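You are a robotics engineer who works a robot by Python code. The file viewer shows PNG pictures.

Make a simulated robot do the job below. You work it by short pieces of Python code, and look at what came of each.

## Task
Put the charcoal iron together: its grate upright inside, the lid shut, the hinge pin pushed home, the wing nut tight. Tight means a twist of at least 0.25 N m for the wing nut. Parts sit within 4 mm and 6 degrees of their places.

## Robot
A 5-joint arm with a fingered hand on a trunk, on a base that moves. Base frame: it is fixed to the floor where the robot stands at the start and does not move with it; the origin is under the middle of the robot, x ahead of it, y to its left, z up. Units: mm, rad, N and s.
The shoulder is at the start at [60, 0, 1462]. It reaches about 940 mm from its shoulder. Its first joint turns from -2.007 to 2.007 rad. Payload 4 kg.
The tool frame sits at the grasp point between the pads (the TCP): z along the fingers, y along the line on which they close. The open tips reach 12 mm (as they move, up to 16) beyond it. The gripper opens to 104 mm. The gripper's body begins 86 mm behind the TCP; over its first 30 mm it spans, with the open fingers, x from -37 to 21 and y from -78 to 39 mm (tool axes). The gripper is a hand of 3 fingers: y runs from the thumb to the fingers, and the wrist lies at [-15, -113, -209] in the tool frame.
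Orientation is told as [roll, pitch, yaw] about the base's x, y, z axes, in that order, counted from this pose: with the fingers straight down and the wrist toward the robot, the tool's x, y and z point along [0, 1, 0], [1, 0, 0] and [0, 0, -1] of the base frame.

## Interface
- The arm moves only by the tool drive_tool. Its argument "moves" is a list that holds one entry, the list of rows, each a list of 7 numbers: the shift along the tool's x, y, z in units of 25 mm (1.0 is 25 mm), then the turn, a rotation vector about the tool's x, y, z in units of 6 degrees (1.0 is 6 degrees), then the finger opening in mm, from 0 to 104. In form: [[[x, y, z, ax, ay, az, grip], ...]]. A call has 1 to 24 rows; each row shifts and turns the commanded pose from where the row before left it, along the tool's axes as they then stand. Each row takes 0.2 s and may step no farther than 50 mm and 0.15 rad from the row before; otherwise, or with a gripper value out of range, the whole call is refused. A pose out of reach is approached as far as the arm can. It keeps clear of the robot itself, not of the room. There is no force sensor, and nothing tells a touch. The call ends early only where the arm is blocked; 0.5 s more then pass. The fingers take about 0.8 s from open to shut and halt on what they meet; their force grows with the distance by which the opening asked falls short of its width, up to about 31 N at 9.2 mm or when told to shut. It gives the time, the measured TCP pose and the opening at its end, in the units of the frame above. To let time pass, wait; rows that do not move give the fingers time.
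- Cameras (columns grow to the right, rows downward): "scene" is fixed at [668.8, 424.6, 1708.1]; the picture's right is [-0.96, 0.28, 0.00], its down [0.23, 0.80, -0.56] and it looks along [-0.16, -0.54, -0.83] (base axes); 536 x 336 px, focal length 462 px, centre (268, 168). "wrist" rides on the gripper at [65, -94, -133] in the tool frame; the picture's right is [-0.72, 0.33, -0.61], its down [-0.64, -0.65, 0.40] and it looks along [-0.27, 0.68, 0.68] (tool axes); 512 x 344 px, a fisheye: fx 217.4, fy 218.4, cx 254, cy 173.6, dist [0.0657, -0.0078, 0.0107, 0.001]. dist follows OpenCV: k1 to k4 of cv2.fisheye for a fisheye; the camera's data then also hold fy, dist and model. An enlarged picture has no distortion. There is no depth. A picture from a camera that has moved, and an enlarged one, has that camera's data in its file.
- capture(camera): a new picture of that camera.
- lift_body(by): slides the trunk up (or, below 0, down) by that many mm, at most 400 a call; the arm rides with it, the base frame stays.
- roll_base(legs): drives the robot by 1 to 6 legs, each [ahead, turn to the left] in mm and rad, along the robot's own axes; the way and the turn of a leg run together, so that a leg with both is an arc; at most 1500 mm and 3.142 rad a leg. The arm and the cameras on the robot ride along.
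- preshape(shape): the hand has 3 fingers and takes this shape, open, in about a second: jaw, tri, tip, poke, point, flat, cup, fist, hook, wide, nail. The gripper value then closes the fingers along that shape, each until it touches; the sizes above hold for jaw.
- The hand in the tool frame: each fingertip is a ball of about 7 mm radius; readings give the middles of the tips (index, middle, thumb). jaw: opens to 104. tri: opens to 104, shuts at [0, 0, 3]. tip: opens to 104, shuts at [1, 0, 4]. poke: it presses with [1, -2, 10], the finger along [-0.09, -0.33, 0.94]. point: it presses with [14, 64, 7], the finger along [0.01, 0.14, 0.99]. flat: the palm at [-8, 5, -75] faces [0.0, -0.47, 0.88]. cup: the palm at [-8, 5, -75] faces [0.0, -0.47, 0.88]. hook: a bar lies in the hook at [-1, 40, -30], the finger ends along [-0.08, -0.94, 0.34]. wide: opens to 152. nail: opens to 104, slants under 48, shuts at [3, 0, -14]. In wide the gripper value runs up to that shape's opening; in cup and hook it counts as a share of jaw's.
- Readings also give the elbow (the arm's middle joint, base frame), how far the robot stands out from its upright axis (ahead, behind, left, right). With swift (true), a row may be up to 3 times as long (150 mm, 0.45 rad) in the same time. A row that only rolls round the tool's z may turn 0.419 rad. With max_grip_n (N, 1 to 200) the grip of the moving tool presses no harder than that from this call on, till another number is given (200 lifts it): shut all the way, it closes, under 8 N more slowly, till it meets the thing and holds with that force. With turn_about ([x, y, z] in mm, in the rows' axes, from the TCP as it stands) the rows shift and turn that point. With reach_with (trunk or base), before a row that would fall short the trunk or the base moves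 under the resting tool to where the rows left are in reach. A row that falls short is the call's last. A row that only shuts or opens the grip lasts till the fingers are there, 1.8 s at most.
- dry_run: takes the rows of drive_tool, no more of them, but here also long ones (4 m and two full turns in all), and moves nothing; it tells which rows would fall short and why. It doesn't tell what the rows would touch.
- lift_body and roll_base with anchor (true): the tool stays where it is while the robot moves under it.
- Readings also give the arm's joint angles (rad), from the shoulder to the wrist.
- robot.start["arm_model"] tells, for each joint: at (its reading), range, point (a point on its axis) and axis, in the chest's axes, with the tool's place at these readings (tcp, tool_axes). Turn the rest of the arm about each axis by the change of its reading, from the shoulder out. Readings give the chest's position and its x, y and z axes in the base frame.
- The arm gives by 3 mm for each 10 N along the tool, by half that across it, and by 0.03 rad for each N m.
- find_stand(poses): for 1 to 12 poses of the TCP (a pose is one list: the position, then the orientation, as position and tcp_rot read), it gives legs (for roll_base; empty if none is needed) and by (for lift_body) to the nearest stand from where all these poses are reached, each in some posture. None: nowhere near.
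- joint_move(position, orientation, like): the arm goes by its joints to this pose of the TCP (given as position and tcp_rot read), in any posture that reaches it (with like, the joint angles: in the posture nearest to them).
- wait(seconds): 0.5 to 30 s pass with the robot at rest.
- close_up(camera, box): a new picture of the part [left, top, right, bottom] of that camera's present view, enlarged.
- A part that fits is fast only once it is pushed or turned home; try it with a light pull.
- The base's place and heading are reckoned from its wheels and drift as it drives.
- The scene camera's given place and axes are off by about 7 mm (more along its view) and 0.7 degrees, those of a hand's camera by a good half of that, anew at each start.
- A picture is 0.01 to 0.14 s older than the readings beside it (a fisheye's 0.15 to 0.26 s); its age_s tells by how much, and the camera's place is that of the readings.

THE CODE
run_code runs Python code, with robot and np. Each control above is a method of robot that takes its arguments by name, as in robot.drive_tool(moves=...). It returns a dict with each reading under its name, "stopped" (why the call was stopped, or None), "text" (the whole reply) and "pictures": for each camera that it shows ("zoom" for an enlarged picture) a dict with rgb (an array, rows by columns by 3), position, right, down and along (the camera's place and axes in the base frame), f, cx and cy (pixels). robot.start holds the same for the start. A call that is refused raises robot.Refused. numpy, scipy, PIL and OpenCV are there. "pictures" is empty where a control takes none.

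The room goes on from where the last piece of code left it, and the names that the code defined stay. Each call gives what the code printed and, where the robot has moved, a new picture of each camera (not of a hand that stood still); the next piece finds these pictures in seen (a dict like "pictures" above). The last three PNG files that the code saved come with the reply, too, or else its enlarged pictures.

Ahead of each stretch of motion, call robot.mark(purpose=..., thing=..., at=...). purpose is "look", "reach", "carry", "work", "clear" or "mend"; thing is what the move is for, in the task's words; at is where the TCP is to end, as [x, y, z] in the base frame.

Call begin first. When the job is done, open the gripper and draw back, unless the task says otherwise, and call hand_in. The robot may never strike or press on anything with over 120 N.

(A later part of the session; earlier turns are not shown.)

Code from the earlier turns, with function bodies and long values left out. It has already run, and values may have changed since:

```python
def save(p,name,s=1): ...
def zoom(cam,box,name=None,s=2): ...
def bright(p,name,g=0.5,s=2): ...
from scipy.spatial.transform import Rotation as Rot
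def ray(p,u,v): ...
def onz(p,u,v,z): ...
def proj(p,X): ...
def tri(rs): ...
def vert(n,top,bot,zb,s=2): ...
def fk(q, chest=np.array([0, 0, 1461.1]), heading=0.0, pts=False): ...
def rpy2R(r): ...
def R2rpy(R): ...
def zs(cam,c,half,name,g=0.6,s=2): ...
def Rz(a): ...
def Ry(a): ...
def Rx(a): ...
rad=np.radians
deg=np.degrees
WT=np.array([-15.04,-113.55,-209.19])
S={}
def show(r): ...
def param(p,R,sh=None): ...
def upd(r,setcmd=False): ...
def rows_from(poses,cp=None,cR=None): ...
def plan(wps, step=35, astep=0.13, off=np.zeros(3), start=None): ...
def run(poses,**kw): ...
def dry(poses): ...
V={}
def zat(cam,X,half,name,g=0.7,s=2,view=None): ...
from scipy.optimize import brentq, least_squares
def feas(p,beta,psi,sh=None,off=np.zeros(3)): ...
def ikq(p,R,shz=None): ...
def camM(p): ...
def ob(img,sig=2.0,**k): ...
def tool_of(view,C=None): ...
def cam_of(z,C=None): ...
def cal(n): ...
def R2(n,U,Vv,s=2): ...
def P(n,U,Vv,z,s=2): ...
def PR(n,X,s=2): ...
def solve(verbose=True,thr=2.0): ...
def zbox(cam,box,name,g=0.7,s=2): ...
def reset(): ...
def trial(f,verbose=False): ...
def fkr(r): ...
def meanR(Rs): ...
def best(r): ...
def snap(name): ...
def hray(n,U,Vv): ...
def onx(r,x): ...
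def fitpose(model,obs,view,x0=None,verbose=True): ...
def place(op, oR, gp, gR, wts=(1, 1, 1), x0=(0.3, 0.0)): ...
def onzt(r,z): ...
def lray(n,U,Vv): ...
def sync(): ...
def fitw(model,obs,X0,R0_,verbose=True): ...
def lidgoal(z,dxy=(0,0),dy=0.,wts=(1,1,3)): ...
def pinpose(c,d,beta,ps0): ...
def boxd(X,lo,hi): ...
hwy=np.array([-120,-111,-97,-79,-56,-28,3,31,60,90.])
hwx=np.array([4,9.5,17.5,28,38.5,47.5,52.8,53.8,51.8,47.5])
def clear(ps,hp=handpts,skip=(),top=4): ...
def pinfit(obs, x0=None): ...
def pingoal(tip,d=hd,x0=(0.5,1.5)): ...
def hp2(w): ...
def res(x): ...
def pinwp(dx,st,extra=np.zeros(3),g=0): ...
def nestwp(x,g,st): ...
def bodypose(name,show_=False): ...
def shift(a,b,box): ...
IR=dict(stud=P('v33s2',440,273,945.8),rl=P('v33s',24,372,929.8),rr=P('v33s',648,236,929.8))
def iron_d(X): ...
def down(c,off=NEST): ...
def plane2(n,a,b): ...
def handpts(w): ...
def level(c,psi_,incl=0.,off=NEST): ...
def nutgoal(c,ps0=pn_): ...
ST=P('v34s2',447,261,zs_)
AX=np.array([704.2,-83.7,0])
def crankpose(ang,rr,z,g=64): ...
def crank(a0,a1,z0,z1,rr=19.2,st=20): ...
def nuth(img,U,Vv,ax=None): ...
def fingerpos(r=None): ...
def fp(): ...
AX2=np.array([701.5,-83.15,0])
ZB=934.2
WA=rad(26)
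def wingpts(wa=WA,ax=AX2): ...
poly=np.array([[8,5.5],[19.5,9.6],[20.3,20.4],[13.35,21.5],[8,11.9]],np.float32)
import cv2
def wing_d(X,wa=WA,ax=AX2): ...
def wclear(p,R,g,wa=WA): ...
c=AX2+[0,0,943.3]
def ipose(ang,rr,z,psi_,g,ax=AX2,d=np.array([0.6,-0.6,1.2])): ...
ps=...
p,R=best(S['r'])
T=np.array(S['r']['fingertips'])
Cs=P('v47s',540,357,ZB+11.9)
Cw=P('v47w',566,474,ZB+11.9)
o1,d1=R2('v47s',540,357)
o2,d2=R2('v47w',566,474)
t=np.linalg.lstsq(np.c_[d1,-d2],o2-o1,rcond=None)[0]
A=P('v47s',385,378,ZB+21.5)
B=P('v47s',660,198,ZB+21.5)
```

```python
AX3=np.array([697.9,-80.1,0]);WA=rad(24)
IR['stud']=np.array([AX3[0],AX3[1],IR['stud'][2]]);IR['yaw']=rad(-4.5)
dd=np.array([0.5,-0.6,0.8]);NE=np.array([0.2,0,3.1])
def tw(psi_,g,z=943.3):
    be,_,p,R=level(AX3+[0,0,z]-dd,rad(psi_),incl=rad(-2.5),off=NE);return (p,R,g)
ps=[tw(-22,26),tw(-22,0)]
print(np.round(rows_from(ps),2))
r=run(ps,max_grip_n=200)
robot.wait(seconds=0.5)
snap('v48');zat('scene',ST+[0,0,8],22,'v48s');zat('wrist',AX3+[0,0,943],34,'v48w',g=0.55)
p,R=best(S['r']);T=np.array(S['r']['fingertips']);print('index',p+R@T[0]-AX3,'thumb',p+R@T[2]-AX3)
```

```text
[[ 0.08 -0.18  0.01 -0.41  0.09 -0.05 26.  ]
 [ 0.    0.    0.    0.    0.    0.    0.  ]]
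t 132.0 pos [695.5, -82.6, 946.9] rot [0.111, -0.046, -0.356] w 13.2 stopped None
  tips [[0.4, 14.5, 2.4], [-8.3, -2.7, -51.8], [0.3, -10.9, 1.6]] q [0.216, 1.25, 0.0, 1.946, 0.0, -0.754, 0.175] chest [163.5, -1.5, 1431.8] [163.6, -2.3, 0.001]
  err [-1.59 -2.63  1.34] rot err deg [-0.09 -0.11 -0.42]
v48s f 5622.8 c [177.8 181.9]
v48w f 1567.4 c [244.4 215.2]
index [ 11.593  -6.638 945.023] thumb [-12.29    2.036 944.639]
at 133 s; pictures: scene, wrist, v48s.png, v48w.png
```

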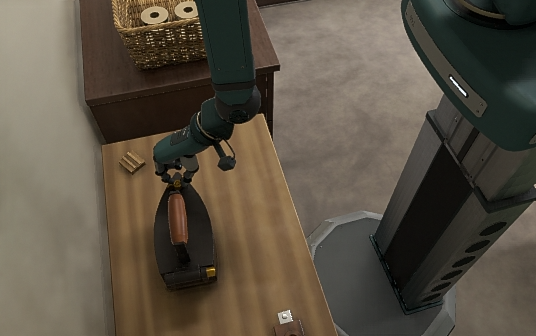

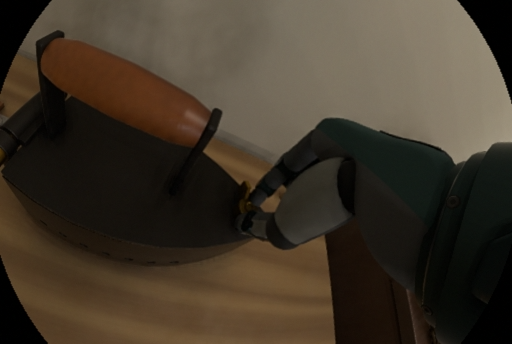

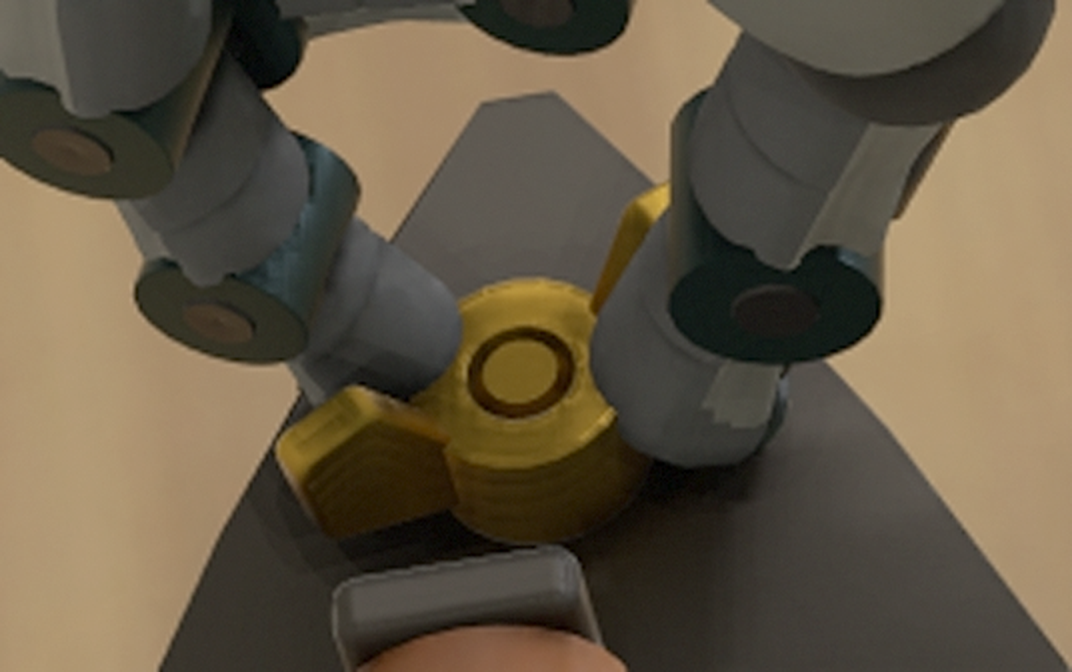

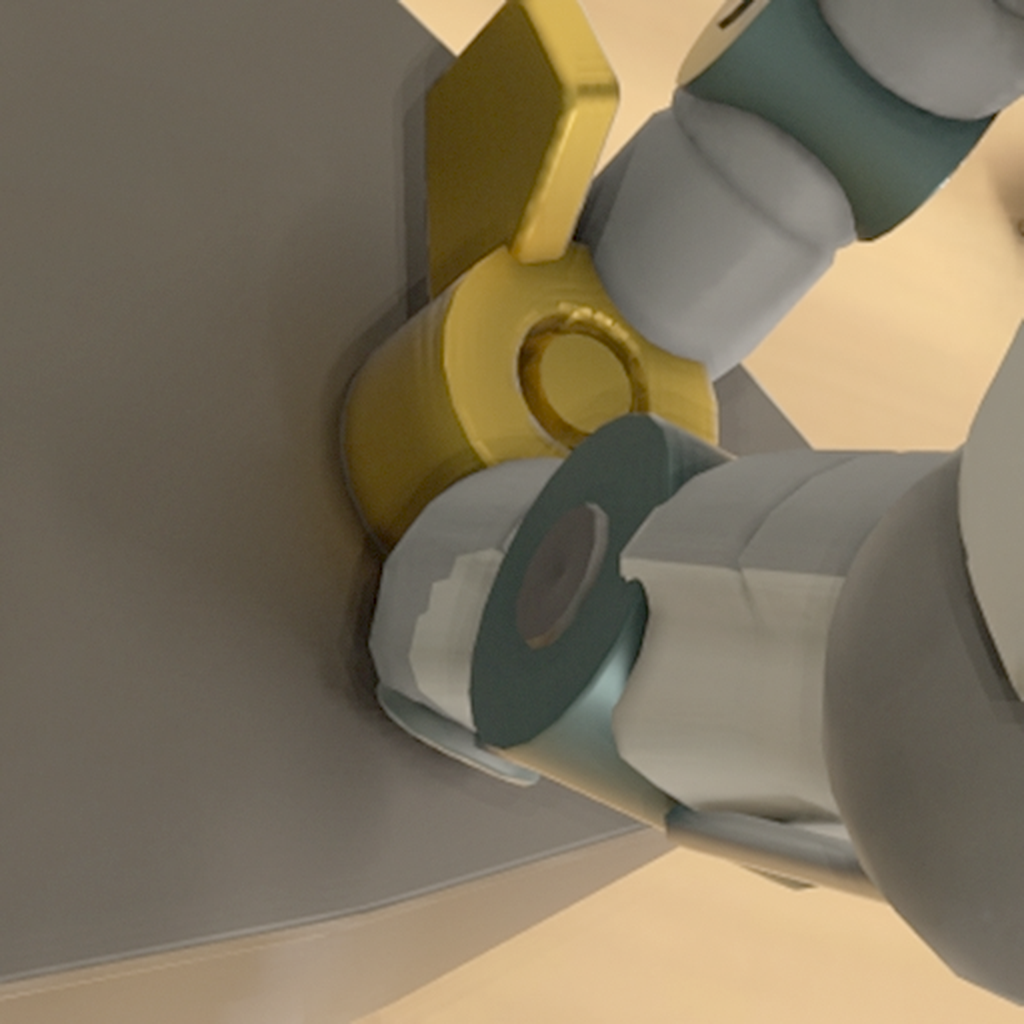

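```python
Cs=P('v48s',521,373,ZB+11.9);Cw=P('v48w',584,384,ZB+11.9);print(Cs,Cw)
A=P('v48s',368,396,ZB+21.5);print(deg(np.arctan2(*(A-Cs)[[1,0]])))
AX4=np.array([(Cs[0]+Cw[0])/2,(Cs[1]+Cw[1])/2,0]);print(AX4)
IR['stud']=np.array([AX4[0],AX4[1],IR['stud'][2]])
def dirpose(dirdeg,g,incl,z=ZB+15,ax=None,d=np.zeros(3)):
    ax=AX4 if ax is None else ax;c=ax+[0,0,z]-d
    def f(ps_):
        R=level(c,ps_,incl=rad(incl),off=NE)[3];return np.arctan2(R[1,1],R[0,1])-rad(dirdeg)
    ps_=brentq(f,rad(dirdeg)-0.5 if dirdeg<-10 else rad(-15),rad(-5) if dirdeg<-10 else rad(dirdeg)+0.45)
    be,_,p,R=level(c,ps_,incl=rad(incl),off=NE);return (p,R,g)
for dr in (32,22,10):
  for inc in (0,4,7,10):
    try: p,R,g=dirpose(dr,52 if dr==32 else 40,inc)
    except Exception as e: print(dr,inc,e);continue
    print(dr,inc,'z',R[:,2].round(2),end=' ');clear([(p,R,g)],top=4)
print(robot.start['arm_model'])
```

```text
[699.421 -79.452 946.1  ] [698.941 -79.757 946.1  ]
24.115249079051505
[699.181 -79.605   0.   ]
32 0 z [ 0.32 -0.52 -0.79] [(('imcp', 'handle'), (-10.2, 0)), (('imcp', 'postF'), (-7.8, 0)), (('ipip', 'postF'), (1.8, 0)), (('itip', 'body'), (7.9, 0))]
32 4 z [ 0.25 -0.51 -0.82] [(('imcp', 'postF'), (-13.0, 0)), (('imcp', 'handle'), (-11.5, 0)), (('ipip', 'postF'), (4.1, 0)), (('itip', 'body'), (5.6, 0))]
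32 7 z [ 0.19 -0.5  -0.85] [(('imcp', 'postF'), (-12.6, 0)), (('imcp', 'handle'), (-11.1, 0)), (('itip', 'body'), (3.9, 0)), (('ipip', 'postF'), (6.0, 0))]
32 10 z [ 0.12 -0.49 -0.86] [(('imcp', 'postF'), (-11.9, 0)), (('imcp', 'handle'), (-10.6, 0)), (('itip', 'body'), (2.2, 0)), (('ipip', 'postF'), (8.0, 0))]
22 0 z [ 0.16 -0.4  -0.9 ] [(('imcp', 'postF'), (-2.6, 0)), (('imcp', 'handle'), (-0.0, 0)), (('itip', 'body'), (8.1, 0)), (('ttip', 'body'), (9.2, 0))]
22 4 z [ 0.09 -0.39 -0.92] [(('imcp', 'postF'), (-2.5, 0)), (('imcp', 'handle'), (1.0, 0)), (('itip', 'body'), (6.2, 0)), (('ttip', 'body'), (10.9, 0))]
22 7 z [ 0.03 -0.38 -0.92] [(('imcp', 'postF'), (-2.0, 0)), (('imcp', 'handle'), (2.3, 0)), (('itip', 'body'), (4.8, 0)), (('ttip', 'body'), (12.2, 0))]
22 10 z [-0.03 -0.37 -0.93] [(('imcp', 'postF'), (-0.0, 0)), (('itip', 'body'), (3.4, 0)), (('imcp', 'handle'), (4.1, 0)), (('ttip', 'body'), (13.5, 0))]
10 0 z [ 0.05 -0.26 -0.96] [(('itip', 'body'), (8.1, 0)), (('ttip', 'body'), (8.8, 0)), (('imcp', 'postF'), (13.8, 0)), (('imcp', 'handle'), (18.6, 0))]
10 4 z [-0.03 -0.25 -0.97] [(('itip', 'body'), (6.2, 0)), (('ttip', 'body'), (10.6, 0)), (('imcp', 'postF'), (15.5, 0)), (('idip', 'body'), (18.2, 0))]
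10 7 z [-0.08 -0.24 -0.97] [(('itip', 'body'), (4.8, 0)), (('ttip', 'body'), (11.9, 0)), (('idip', 'body'), (16.6, 0)), (('imcp', 'postF'), (17.5, 0))]
10 10 z [-0.13 -0.23 -0.97] [(('itip', 'body'), (3.4, 0)), (('ttip', 'body'), (13.2, 0)), (('idip', 'body'), (15.0, 0)), (('imcp', 'postF'), (19.9, 0))]
{'at': [1.16623, 1.62228, 0.0, 2.39861, 0.0, -2.0101, 0.05027], 'range': [[-1.95477, 1.95477], [-0.31416, 2.70526], [0.0, 0.0], [0.03491, 2.56563], [0.0, 0.0], [-2.00713, 2.00713], [-3.00197, 3.00197]], 'point': [[60.0, 0.0, -99.9], [60.0, 0.0, 0.1], [100.0, -93.4, -5.2], [192.6, -309.7, -54.7], [167.6, -251.3, -155.9], [94.5, -80.5, -309.7], [119.4, -138.8, -339.5]], 'axis': [[0.0, 0.0, -1.0], [0.9193, 0.3936, 0.0], [0.0, 0.0, 0.0], [0.9193, 0.3936, 0.0], [0.0, 0.0, 0.0], [0.9193, 0.3936, 0.0], [0.3561, -0.8317, -0.426]], 'slides': [False, False, False, False, False, False, False], 'tcp': [188.0, -256.2, -441.1], 'tool_axes': [[0.9265, 0.3735, 0.0454], [0.3112, -0.8286, 0.4653], [0.2114, -0.417, -0.884]]}
at 133 s; pictures: none, as the robot has not moved
```

```python
dd=np.array([0.2,-1.2,0.9])
def tw(psi_,g,z=942.3,ax=None):
    ax=AX4 if ax is None else ax
    be,_,p,R=level(ax+[0,0,z]-dd,rad(psi_),incl=rad(-2.5),off=NE);return (p,R,g)
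ps=[(S['cp'].copy(),S['cR'],24),tw(-25,24)]
print(np.round(rows_from(ps),2))
robot.mark(purpose='mend',thing='wing nut',at=[float(x) for x in ps[-1][0]])
r=run(ps)
robot.wait(seconds=0.5)
snap('v49');zat('scene',ST+[0,0,8],22,'v49s');zat('wrist',AX4+[0,0,943],34,'v49w',g=0.55)
p,R=best(S['r']);T=np.array(S['r']['fingertips']);print('index',p+R@T[0]-AX4,'thumb',p+R@T[2]-AX4, 'hub in tool',R.T@(AX4+[0,0,943]-p))
```

```text
[[ 0.    0.    0.    0.    0.    0.   24.  ]
 [ 0.05  0.04  0.05 -0.05  0.3   0.39 24.  ]]
t 134.0 pos [696.7, -81.2, 946.2] rot [0.146, -0.043, -0.393] w 25.4 stopped None
  tips [[-0.4, 20.2, 3.9], [-8.6, -4.9, -49.7], [-0.2, -18.8, 1.9]] q [0.213, 1.253, 0.0, 1.943, 0.0, -0.756, 0.227] chest [163.3, -1.1, 1431.9] [163.6, -2.3, 0.001]
  err [-1.91 -2.25  1.76] rot err deg [ 0.03  0.03 -0.15]
v49s f 5622.8 c [177.8 181.9]
v49w f 1564.8 c [244.4 216. ]
index [ 16.882  -8.264 943.338] thumb [-19.22    6.62  943.676] hub in tool [0.816 1.442 3.609]
at 135 s; pictures: scene, wrist, v49s.png, v49w.png
```

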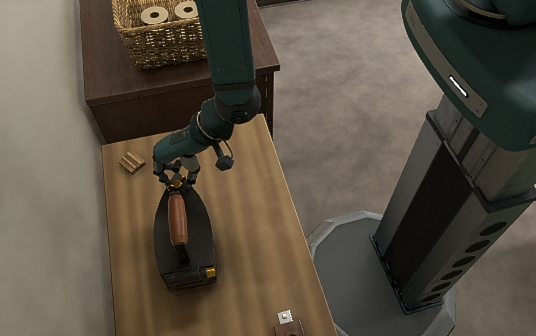

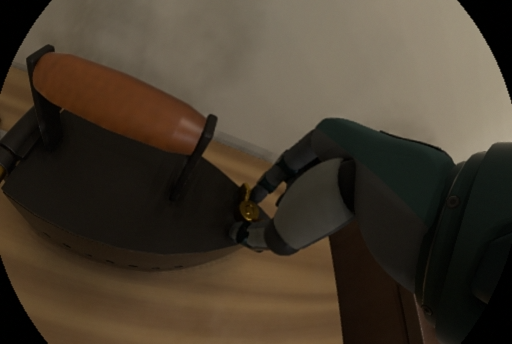

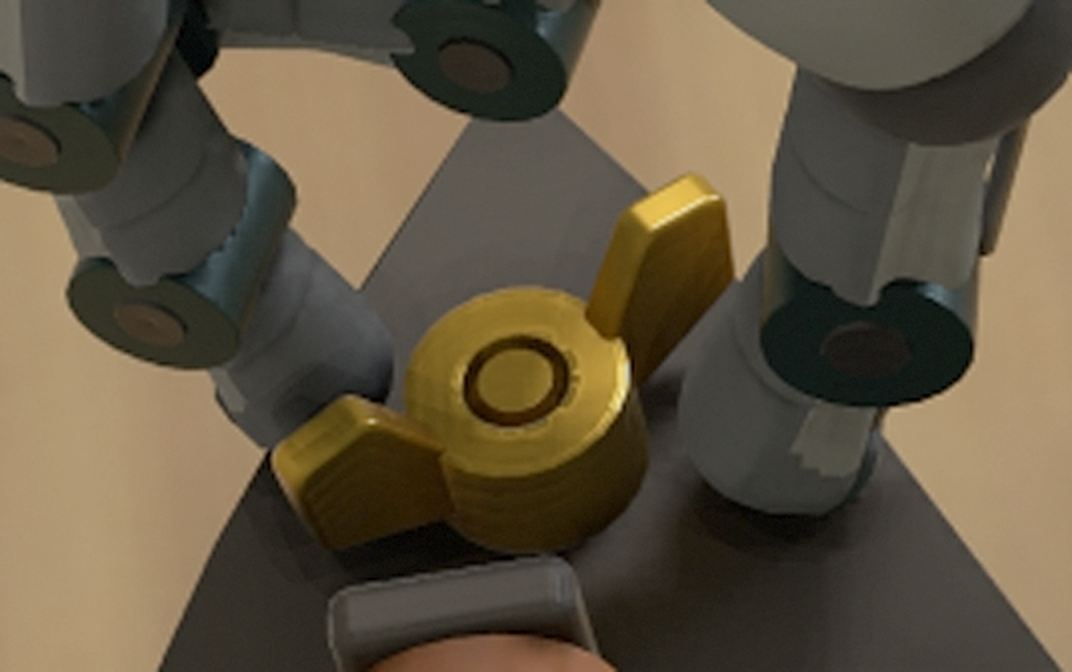

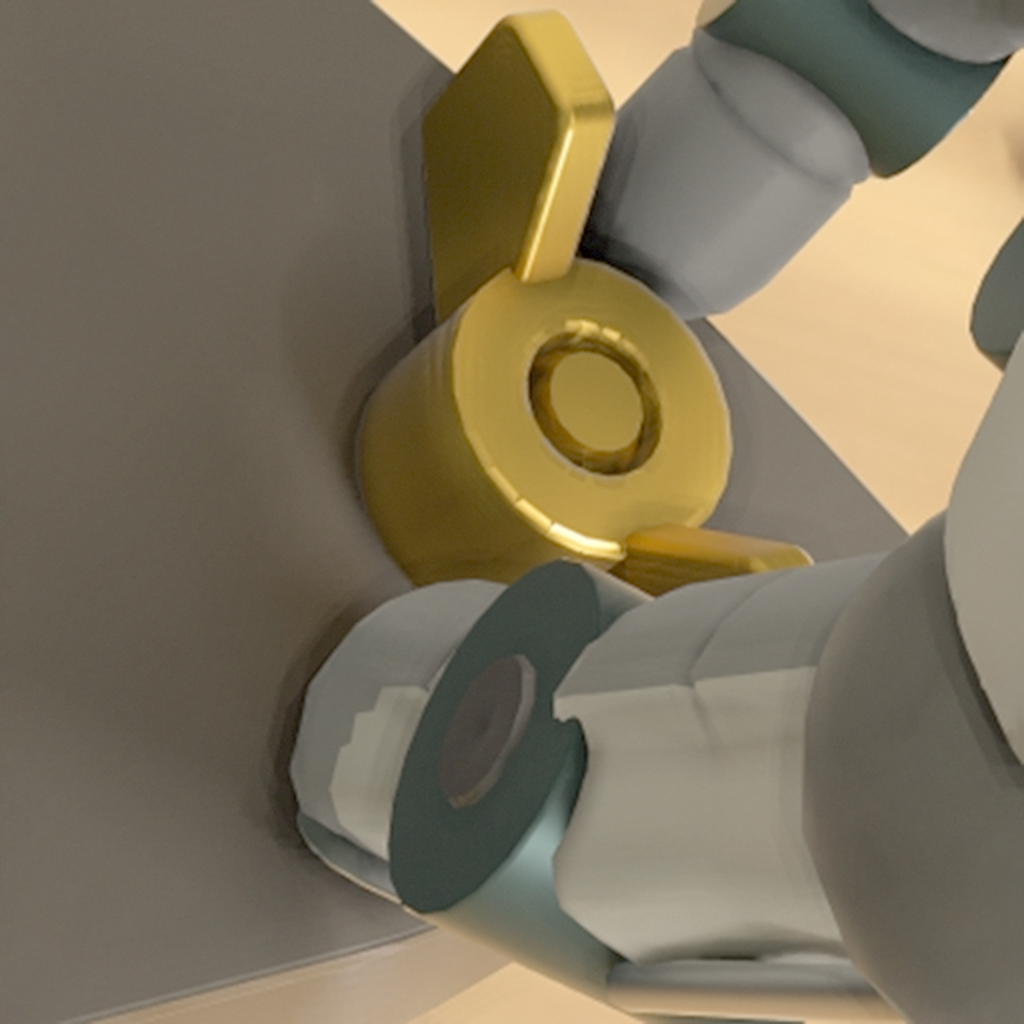

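```python
Cs=P('v49s',516,381,ZB+11.9);Cw=P('v49w',596,402,ZB+11.9);print(Cs,Cw)
A=P('v49s',364,405,ZB+21.5);B=P('v49s',634,221,ZB+21.5);print(deg(np.arctan2(*(A-B)[[1,0]])),np.linalg.norm(A-B))
p,R=best(S['r'])
for C in (Cs,Cw): print(R.T@(np.r_[C[:2],943.5]-p))
print(p-S['cp'], np.array(S['r']['position'])-S['cp'], fkr(S['r'])[0]-S['cp'])
# draw the ball centres on the pictures
from PIL import Image,ImageDraw
T=np.array(S['r']['fingertips'])
for nm in ('v49s','v49w'):
    im=Image.open(nm+'.png').convert('RGB');d=ImageDraw.Draw(im)
    for k in (0,2):
        c=p+R@T[k];u=np.ravel(PR(nm,c));o,dv=R2(nm,u[0],u[1]);e=np.cross(dv,[0,0,1]);e/=np.linalg.norm(e);rp=np.linalg.norm(np.ravel(PR(nm,c+7*e))-u)
        d.ellipse([u[0]-rp,u[1]-rp,u[0]+rp,u[1]+rp],outline='red');d.ellipse([u[0]-3,u[1]-3,u[0]+3,u[1]+3],fill='red')
    im.save(nm+'_o.png')
```

```text
[699.938 -78.814 946.1  ] [698.811 -78.428 946.1  ]
25.305490071939232 26.12271383046163
[1.896 1.86  3.28 ]
[1.828 0.672 3.219]
[-1.409 -1.273  1.952] [-1.912 -2.247  1.765] [-0.906 -0.299  2.139]
at 135 s; pictures: v49s_o.png, v49w_o.png
```

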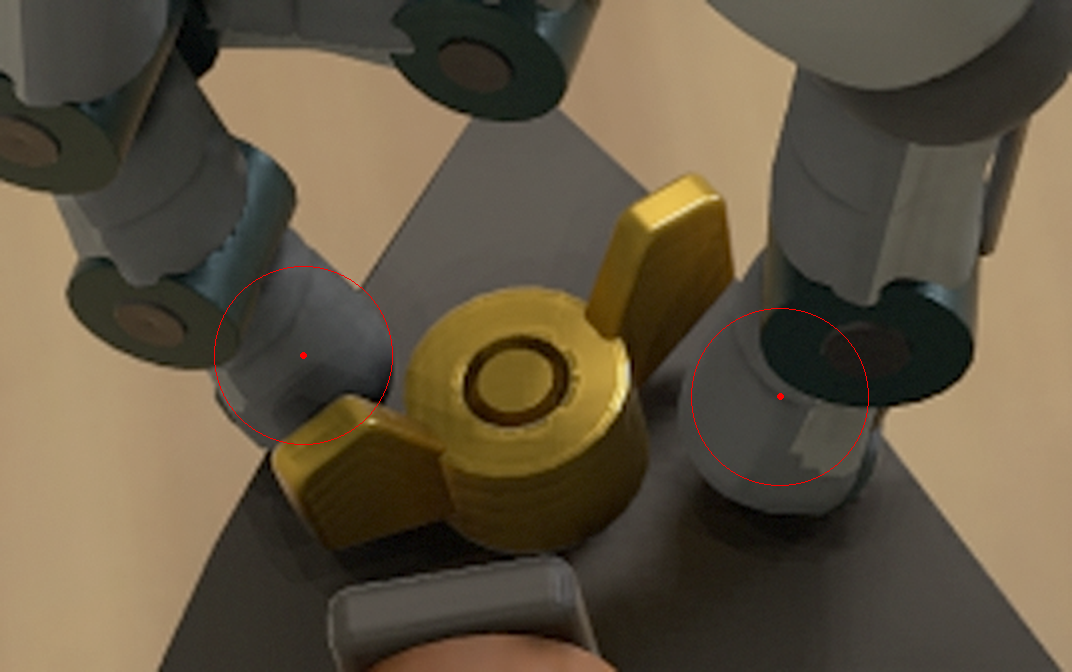

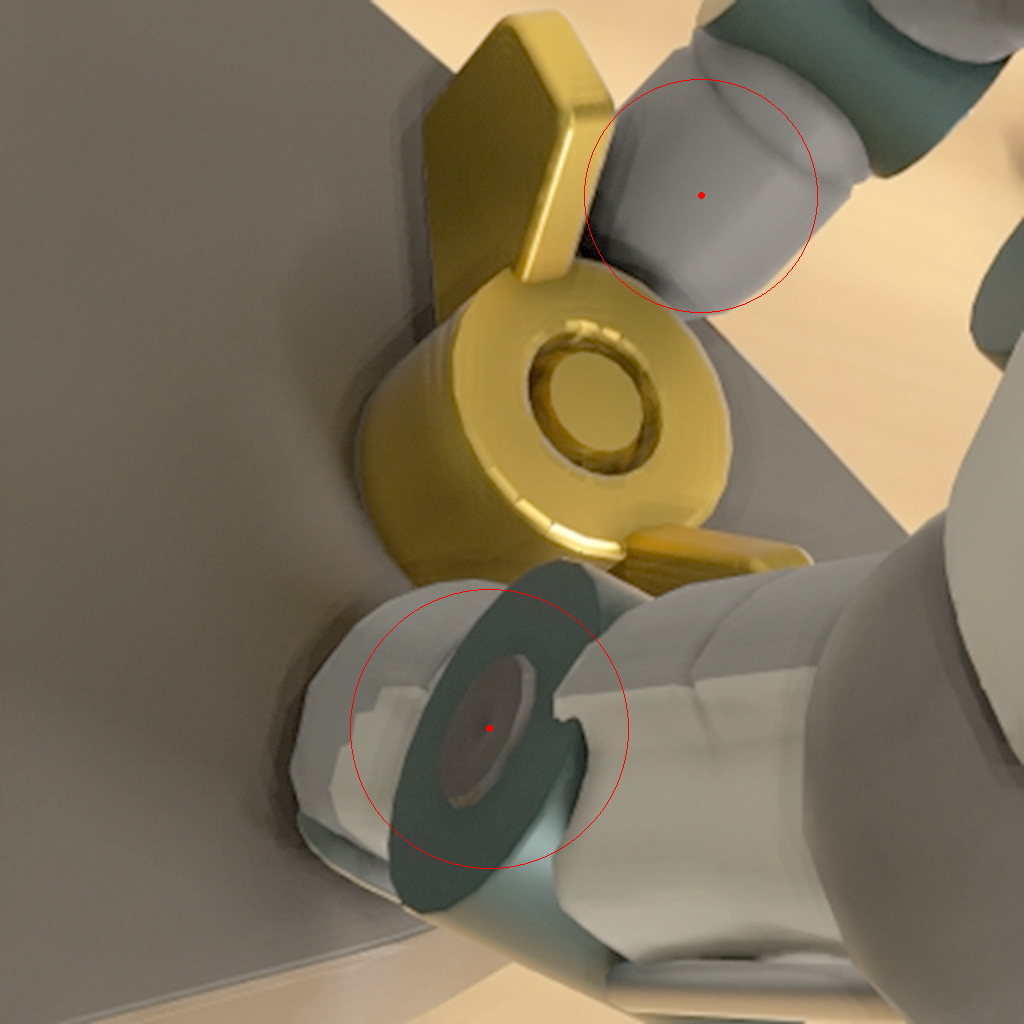

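```python
sh=S['cR']@np.array([1.7,0.2,0]);sh[2]=-0.3
AXc=AX4+[sh[0],sh[1],0];zc=942.0
ps=[tw(-25,24,zc,AXc),tw(-25,22,zc,AXc),tw(-25,0,zc,AXc)]
print(np.round(rows_from(ps),2))
robot.mark(purpose='work',thing='wing nut',at=[float(x) for x in tw(-62,0,zc,AXc)[0]])
r=run(ps,max_grip_n=200)
def rep():
    p,R=best(S['r']);T=np.array(S['r']['fingertips']);print('index',(p+R@T[0]-AX4).round(1),'thumb',(p+R@T[2]-AX4).round(1),'dir %.1f'%deg(np.arctan2(R[1,1],R[0,1])),'err',(p-S['cp']).round(1),'rot err',deg(Rot.from_matrix(R@S['cR'].T).as_rotvec()).round(2))
rep()
snap('v50');zat('scene',ST+[0,0,8],22,'v50s');zat('wrist',AX4+[0,0,943],34,'v50w',g=0.55)
```

```text
[[ 0.06  0.01  0.02  0.    0.02 -0.01 24.  ]
 [ 0.    0.    0.    0.    0.    0.   22.  ]
 [ 0.    0.    0.    0.    0.    0.    0.  ]]
t 136.4 pos [699.0, -80.7, 945.6] rot [0.148, -0.043, -0.394] w 11.1 stopped None
  tips [[0.9, 12.1, 3.7], [-8.1, -4.4, -52.3], [-1.4, -12.2, 2.0]] q [0.213, 1.253, 0.0, 1.939, 0.0, -0.754, 0.227] chest [163.7, -0.9, 1430.0] [163.6, -2.3, 0.001]
  err [-0.42 -3.22  1.47] rot err deg [ 0.03  0.03 -0.24]
index [ 11.9  -3.9 942.3] thumb [-11.5   3.1 942.6] dir -22.6 err [-0.2 -2.7  1.2] rot err [-0.03  0.01 -0.24]
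v50s f 5622.8 c [177.8 181.9]
v50w f 1562.1 c [245.7 216.8]
at 136 s; pictures: scene, wrist, v50s.png, v50w.png
```

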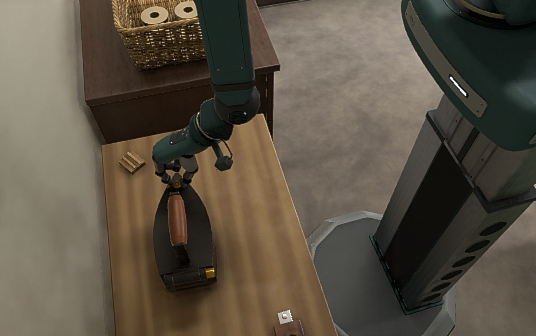

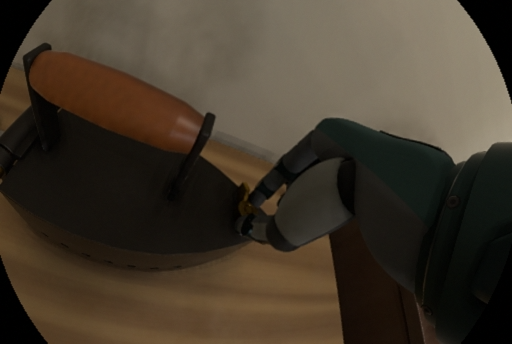

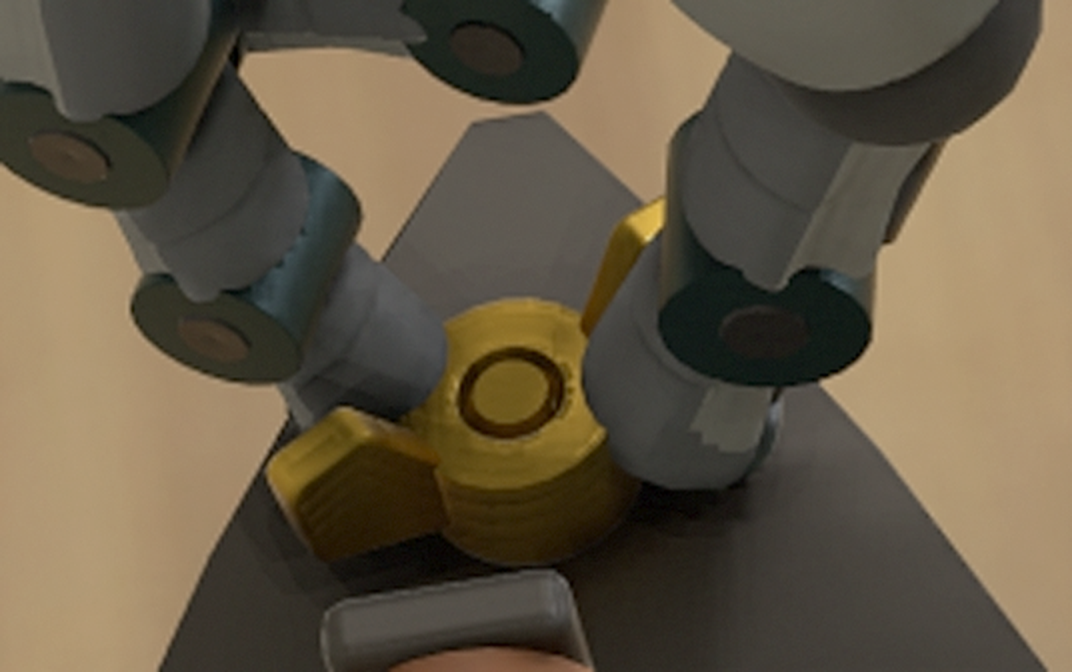

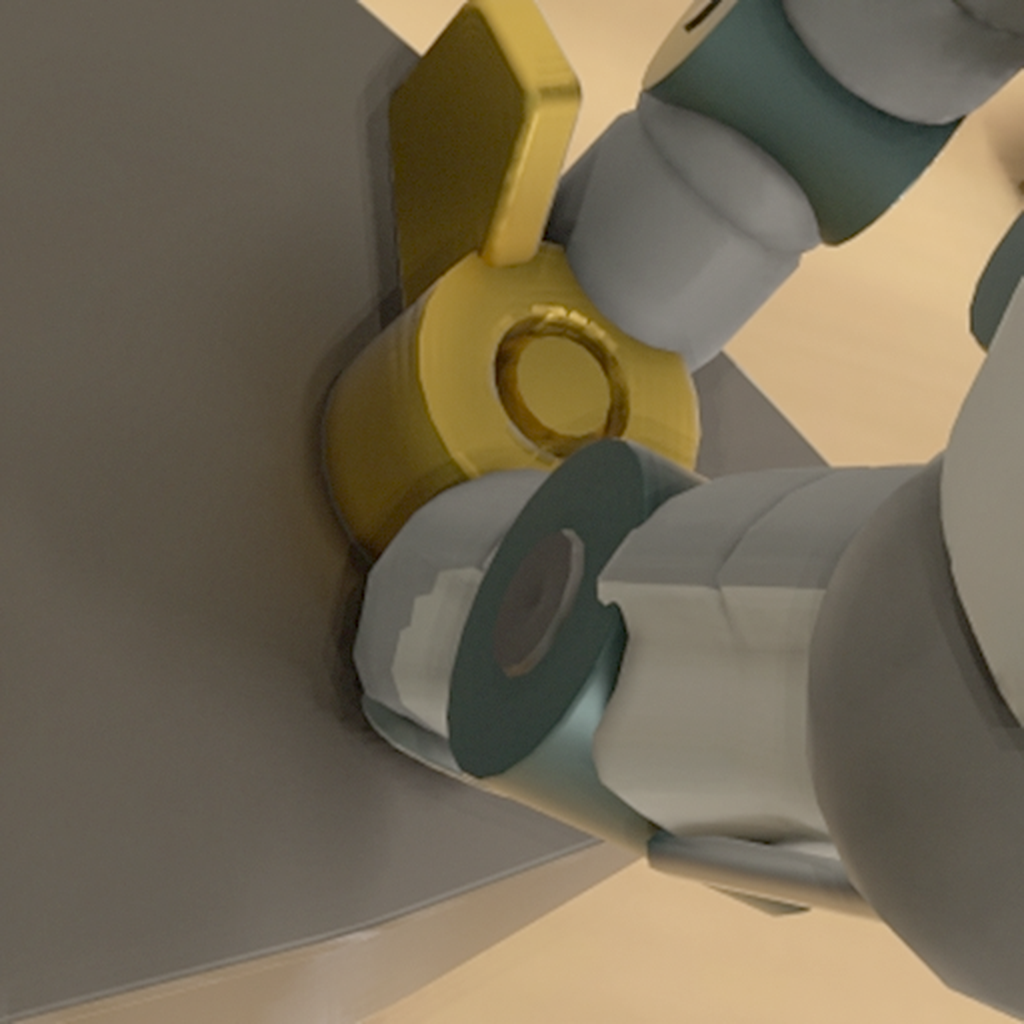

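```python
Cs=P('v50s',511,392,ZB+11.9);Cw=P('v50w',563,383,ZB+11.9);print(Cs,Cw)
p,R=best(S['r']);print([ (R.T@(np.r_[C[:2],943.5]-p)).round(1) for C in (Cs,Cw)])
ps=[tw(-25-4*i,0,zc,AXc+np.array([0.45,0.9,0])*1.5*i/4) for i in (1,2,3,4)]
r=run(ps);rep()
robot.wait(seconds=0.5)
snap('v51');zat('scene',ST+[0,0,8],22,'v51s');zat('wrist',AX4+[0,0,943],34,'v51w',g=0.55)
```

```text
[700.505 -77.895 946.1  ] [700.495 -76.859 946.1  ]
[array([2.3, 0.2, 2.2]), array([ 3.2, -0.2,  2.3])]
t 137.7 pos [699.1, -78.5, 946.2] rot [0.334, -0.042, -0.616] w 10.5 stopped None
  tips [[0.9, 12.1, 3.7], [-7.8, -3.5, -58.0], [-4.0, -10.9, 1.1]] q [0.225, 1.288, 0.0, 1.957, 0.0, -0.857, 0.497] chest [163.3, -0.9, 1430.1] [163.6, -2.3, 0.001]
  err [-0.58 -2.02  2.24] rot err deg [ 0.13  0.02 -0.33]
index [ 10.8  -3.9 942.6] thumb [-11.1   4.9 942.5] dir -35.3 err [-0.8 -1.6  1.4] rot err [ 0.1   0.06 -0.33]
v51s f 5622.8 c [177.8 181.9]
v51w f 1559.5 c [248.1 218.6]
at 138 s; pictures: scene, wrist, v51s.png, v51w.png
```

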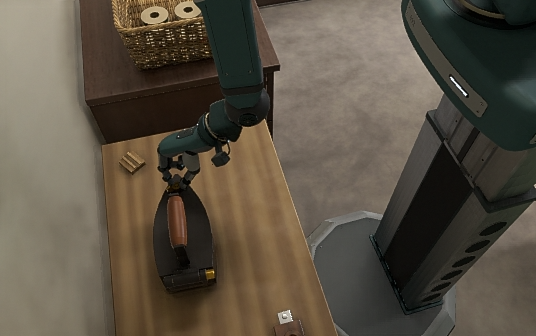

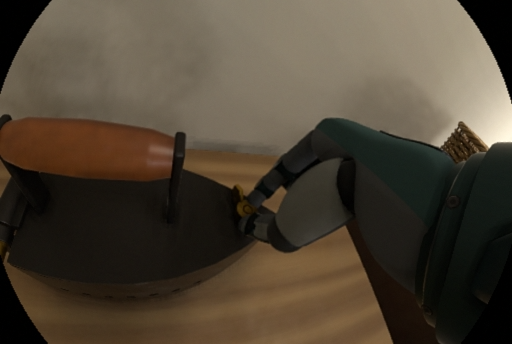

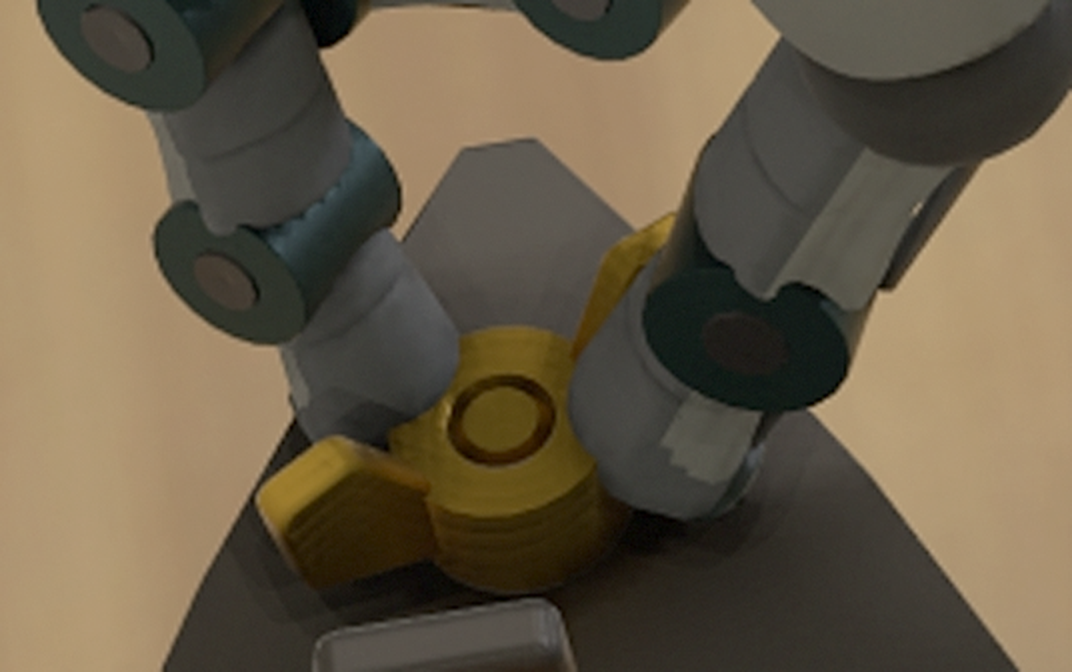

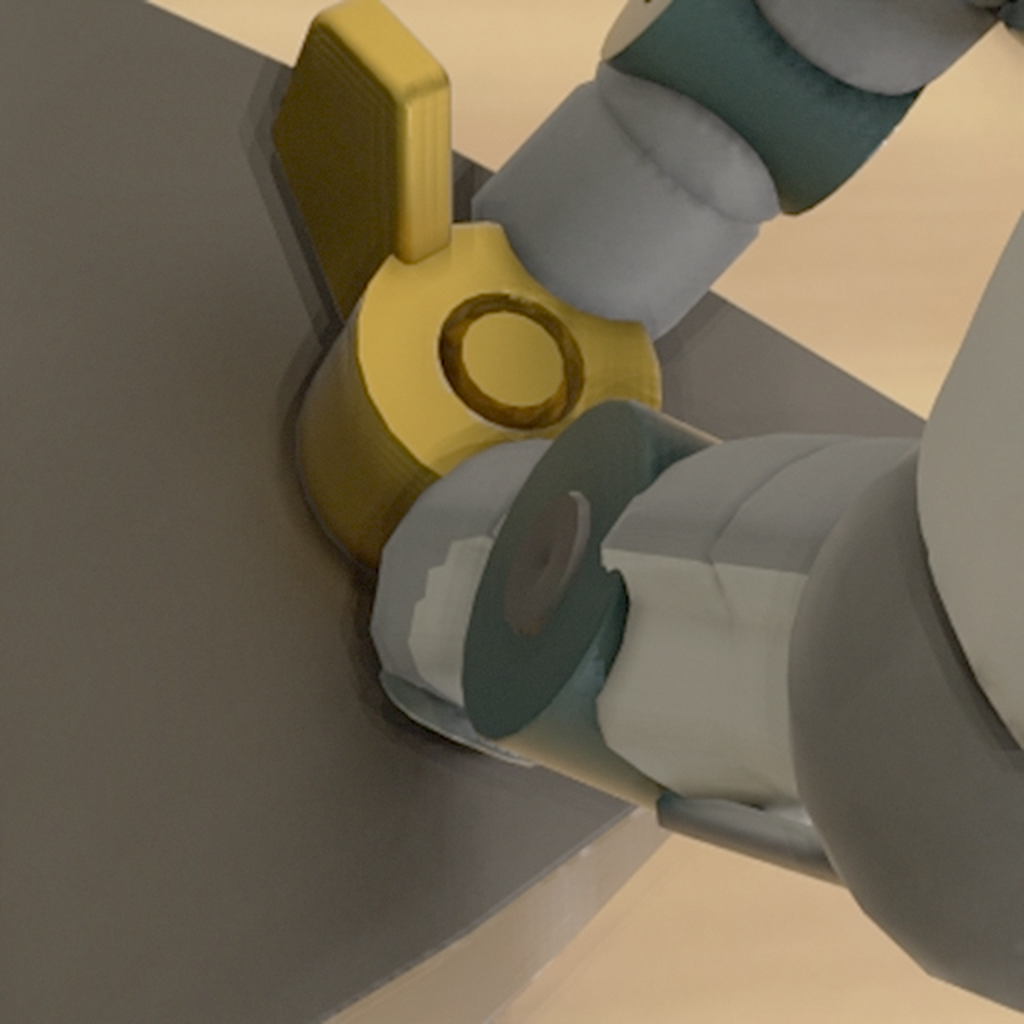

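```python
print(V['v46'].keys())
# wrist-view: nut pose in tool frame
def intool(nm,view,U,Vv,z):
    X=P(nm,U,Vv,z);return X,V[view]['R'].T@(X-V[view]['p'])
for nm,view,uv in (('v46w','v46',(588,456)),('v45w','v45b',(575,412)),('v48w','v48',(584,384)),('v50w','v50',(563,383)),('v51w','v51',(512,361))):
    print(nm,[a.round(1) for a in intool(nm,view,*uv,ZB+11.9)])
C=P('v46w',588,456,ZB+11.9);B=P('v46w',502,180,ZB+21.5);A=P('v46w',797,535,ZB+21.5);print(C,A,B,deg(np.arctan2(*(B-A)[[1,0]])),np.linalg.norm(A-B))
wa=np.arctan2(*(B-A)[[1,0]])
I=V['v46']['p']+V['v46']['R']@np.array([-2.4,46.4,2.7]);print('ball in nut coords',Rz(-wa)@(I-np.r_[C[:2],ZB]))
for nm,view,t in (('v46w','v46',[-2.4,46.4,2.7]),('v45w','v45b',[-1.3,40.7,3.5]),('v51w','v51',[0.9,12.1,3.7])):
    im=Image.open(nm+'.png').convert('RGB');d=ImageDraw.Draw(im)
    c=V[view]['p']+V[view]['R']@np.array(t);u=np.ravel(PR(nm,c));o,dv=R2(nm,u[0],u[1]);e=np.cross(dv,[0,0,1]);e/=np.linalg.norm(e);rp=np.linalg.norm(np.ravel(PR(nm,c+7*e))-u)
    d.ellipse([u[0]-rp,u[1]-rp,u[0]+rp,u[1]+rp],outline='red');d.ellipse([u[0]-3,u[1]-3,u[0]+3,u[1]+3],fill='red');im.save(nm+'_o.png')
pc,Rc,_=crankpose(rad(-1620),18.4,945.8);print('cmd',pc,'best err',V['v46']['p']-pc)
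w=pc+Rc@WT-S['sh'];print('cmd azimuth',np.arctan2(w[1],w[0]))
w=S['cp']+S['cR']@WT-S['sh'];print('now cmd azimuth',np.arctan2(w[1],w[0]),S['r']['joints'] if 'joints' in S['r'] else S['r'].keys())
for nm,(p_,R_,_) in (('v44',crankpose(rad(-800),18.4,948.3)),('v45',crankpose(rad(-1520),18.4,946)),('v49',tw(-25,24)),('v50',tw(-25,0,zc,AXc))):
    w=p_+R_@WT-S['sh'];print(nm,np.arctan2(w[1],w[0]))
```

```text
dict_keys(['p', 'R', 'cp', 'cR', 'r', 'scene', 'wrist'])
v46w [array([700.9, -82.3, 946.1]), array([12.8, 47. ,  8.7])]
v45w [array([704. , -84.6, 946.1]), array([10.8, 26.4,  9.1])]
v48w [array([698.9, -79.8, 946.1]), array([3.4, 2.2, 1.1])]
v50w [array([700.5, -76.9, 946.1]), array([ 3.6, -0.1, -0.3])]
v51w [array([700.8, -74.8, 946.1]), array([ 3.9, -0.3,  0.5])]
[700.943 -82.273 946.1  ] [689.086 -87.829 955.7  ] [712.904 -76.44  955.7  ] 25.554187281165497 26.40039828519136
ball in nut coords [-14.549  -7.336  12.989]
cmd [652.765 -61.318 950.048] best err [ 1.5   -5.682  2.084]
cmd azimuth -0.2099038207528438
now cmd azimuth -0.21969478213710095 dict_keys(['stopped', 'text', 'time', 'position', 'tcp_rot', 'width', 'shape', 'fingertips', 'joint angles', 'elbow', "joints allow a turn about the tool's z of", 'trunk travel left (down, up)', 'robot x, y, heading', 'stands out', 'chest position', 'chest axes', 'pictures'])
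v44 -0.23685847720643086
v45 -0.2368584772064309
v49 -0.20984462185491665
v50 -0.20668659287206162
at 138 s; pictures: v46w_o.png, v45w_o.png, v51w_o.png
```

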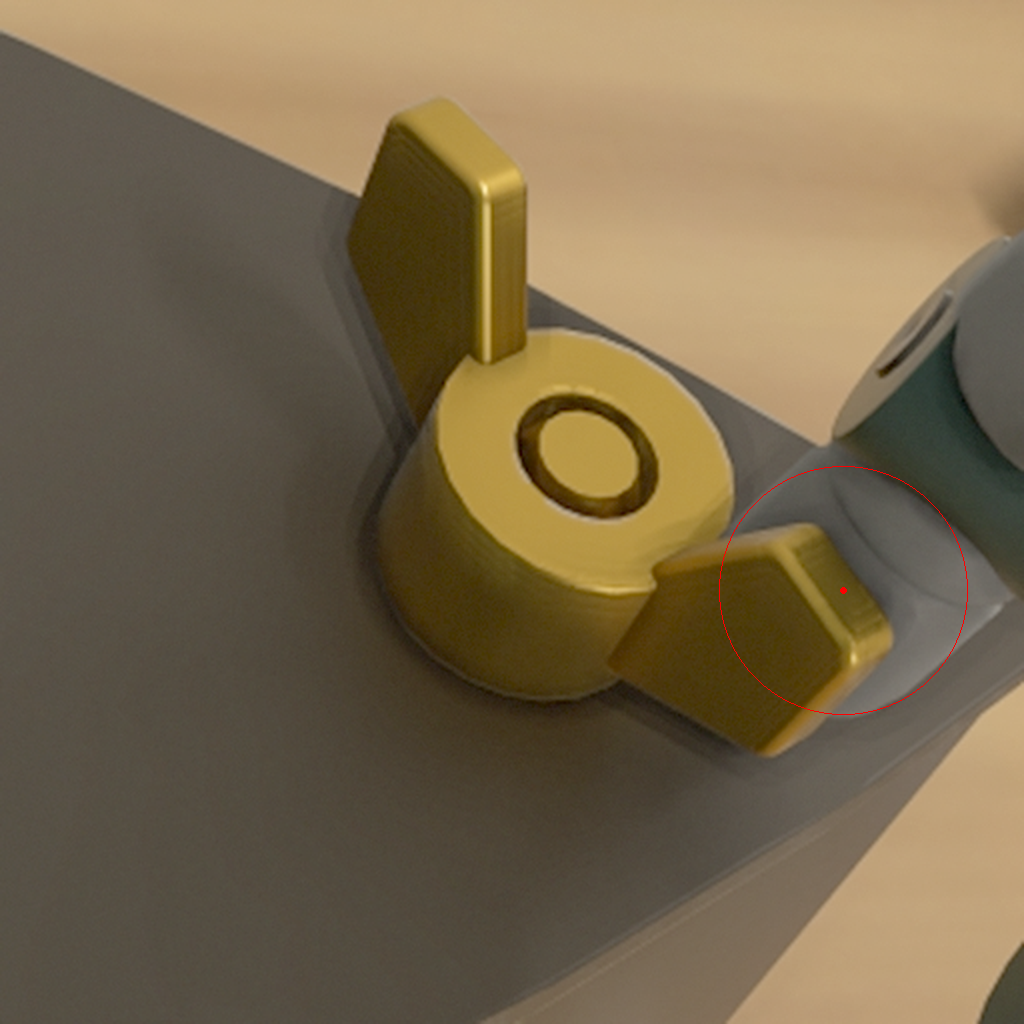

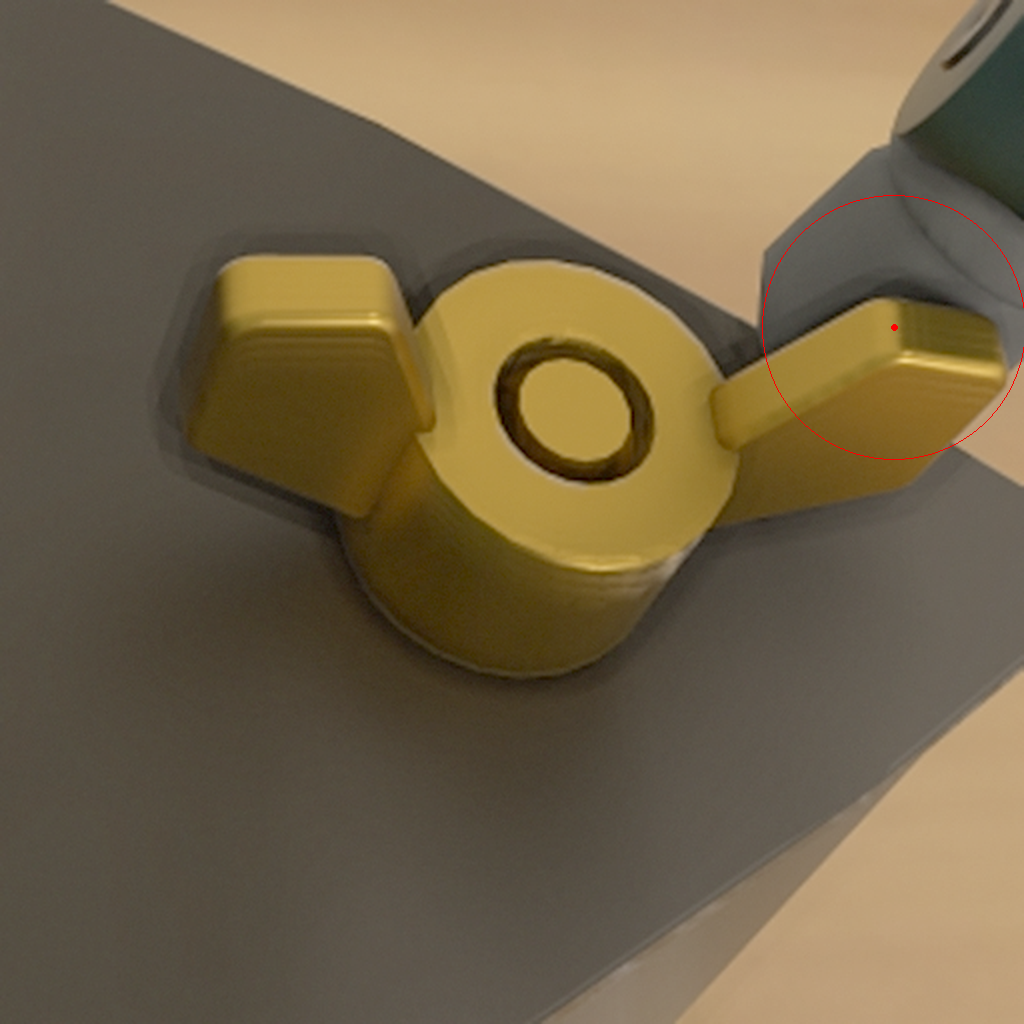

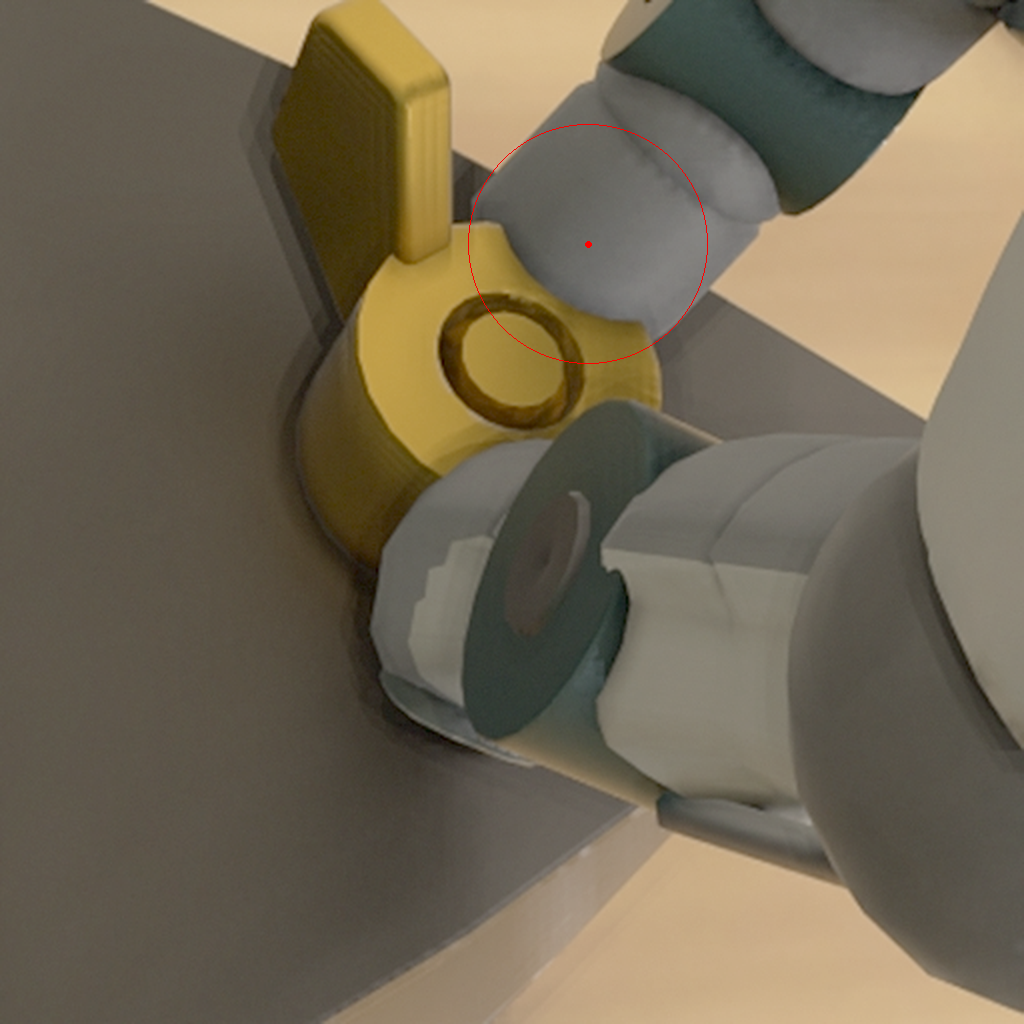

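```python
from scipy.optimize import least_squares
Cs=P('v51s',501,420,ZB+11.9);Cw=P('v51w',512,361,ZB+11.9);print(Cs,Cw)
Bs=P('v51s',350,446,ZB+21.5);Bw=P('v51w',424,88,ZB+21.5);print('wing',deg(np.arctan2(*(Bs-Cs)[[1,0]])),deg(np.arctan2(*(Bw-Cw)[[1,0]])))
AX5=np.array([(Cs[0]+Cw[0])/2,(Cs[1]+Cw[1])/2,0]);WA=rad(25)
C49=P('v49s',516,381,ZB+11.9)
print('far edge (scene)');E=np.array([P('v49s',u,v,ZB)-[C49[0],C49[1],ZB] for u,v in ((480,118),(362,288),(270,455),(213,560),(165,670))]);print(E.round(1))
C47=P('v47w',566,474,ZB+11.9)
print('far edge (wrist)');print(np.array([P('v47w',u,v,ZB)-[C47[0],C47[1],ZB] for u,v in ((340,0),(455,118),(585,262),(705,410),(875,598))]).round(1))
print('near edge');print(np.array([P('v47w',u,v,ZB)-[C47[0],C47[1],ZB] for u,v in ((255,1022),(420,985))]).round(1))
print(np.array([P('v47s',u,v,ZB)-[697.691,-80.528,ZB] for u,v in ((500,87),(575,76),(672,168),(885,395),(1070,640),(395,245),(300,400),(237,520))]).round(1))
print(hwy,hwx)
zat('scene',AX5+[0,0,920],45,'v51n',g=0.55)
```

```text
[701.736 -75.5   946.1  ] [700.785 -74.757 946.1  ]
wing 25.545281155934582 25.657849846481206
far edge (scene)
[[ -1.1 -34.3   0. ]
 [ 11.  -20.4   0. ]
 [ 20.9  -6.6   0. ]
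 [ 26.9   2.    0. ]
 [ 32.3  11.2   0. ]]
far edge (wrist)
[[ 33.   10.8   0. ]
 [ 27.5   2.3   0. ]
 [ 20.4  -7.4   0. ]
 [ 12.9 -16.4   0. ]
 [  3.7 -29.1   0. ]]
near edge
[[-28.1   9.8   0. ]
 [-24.7   0.6   0. ]]
[[ -1.  -35.2   0. ]
 [ -7.2 -34.5   0. ]
 [-13.2 -23.2   0. ]
 [-25.8   3.5   0. ]
 [-35.5  30.5   0. ]
 [ 10.  -22.1   0. ]
 [ 19.9  -9.4   0. ]
 [ 26.7   0.5   0. ]]
[-120. -111.  -97.  -79.  -56.  -28.    3.   31.   60.   90.] [ 4.   9.5 17.5 28.  38.5 47.5 52.8 53.8 51.8 47.5]
v51n f 2748.9 c [182.6 194.4]
at 138 s; pictures: v51n.png
```

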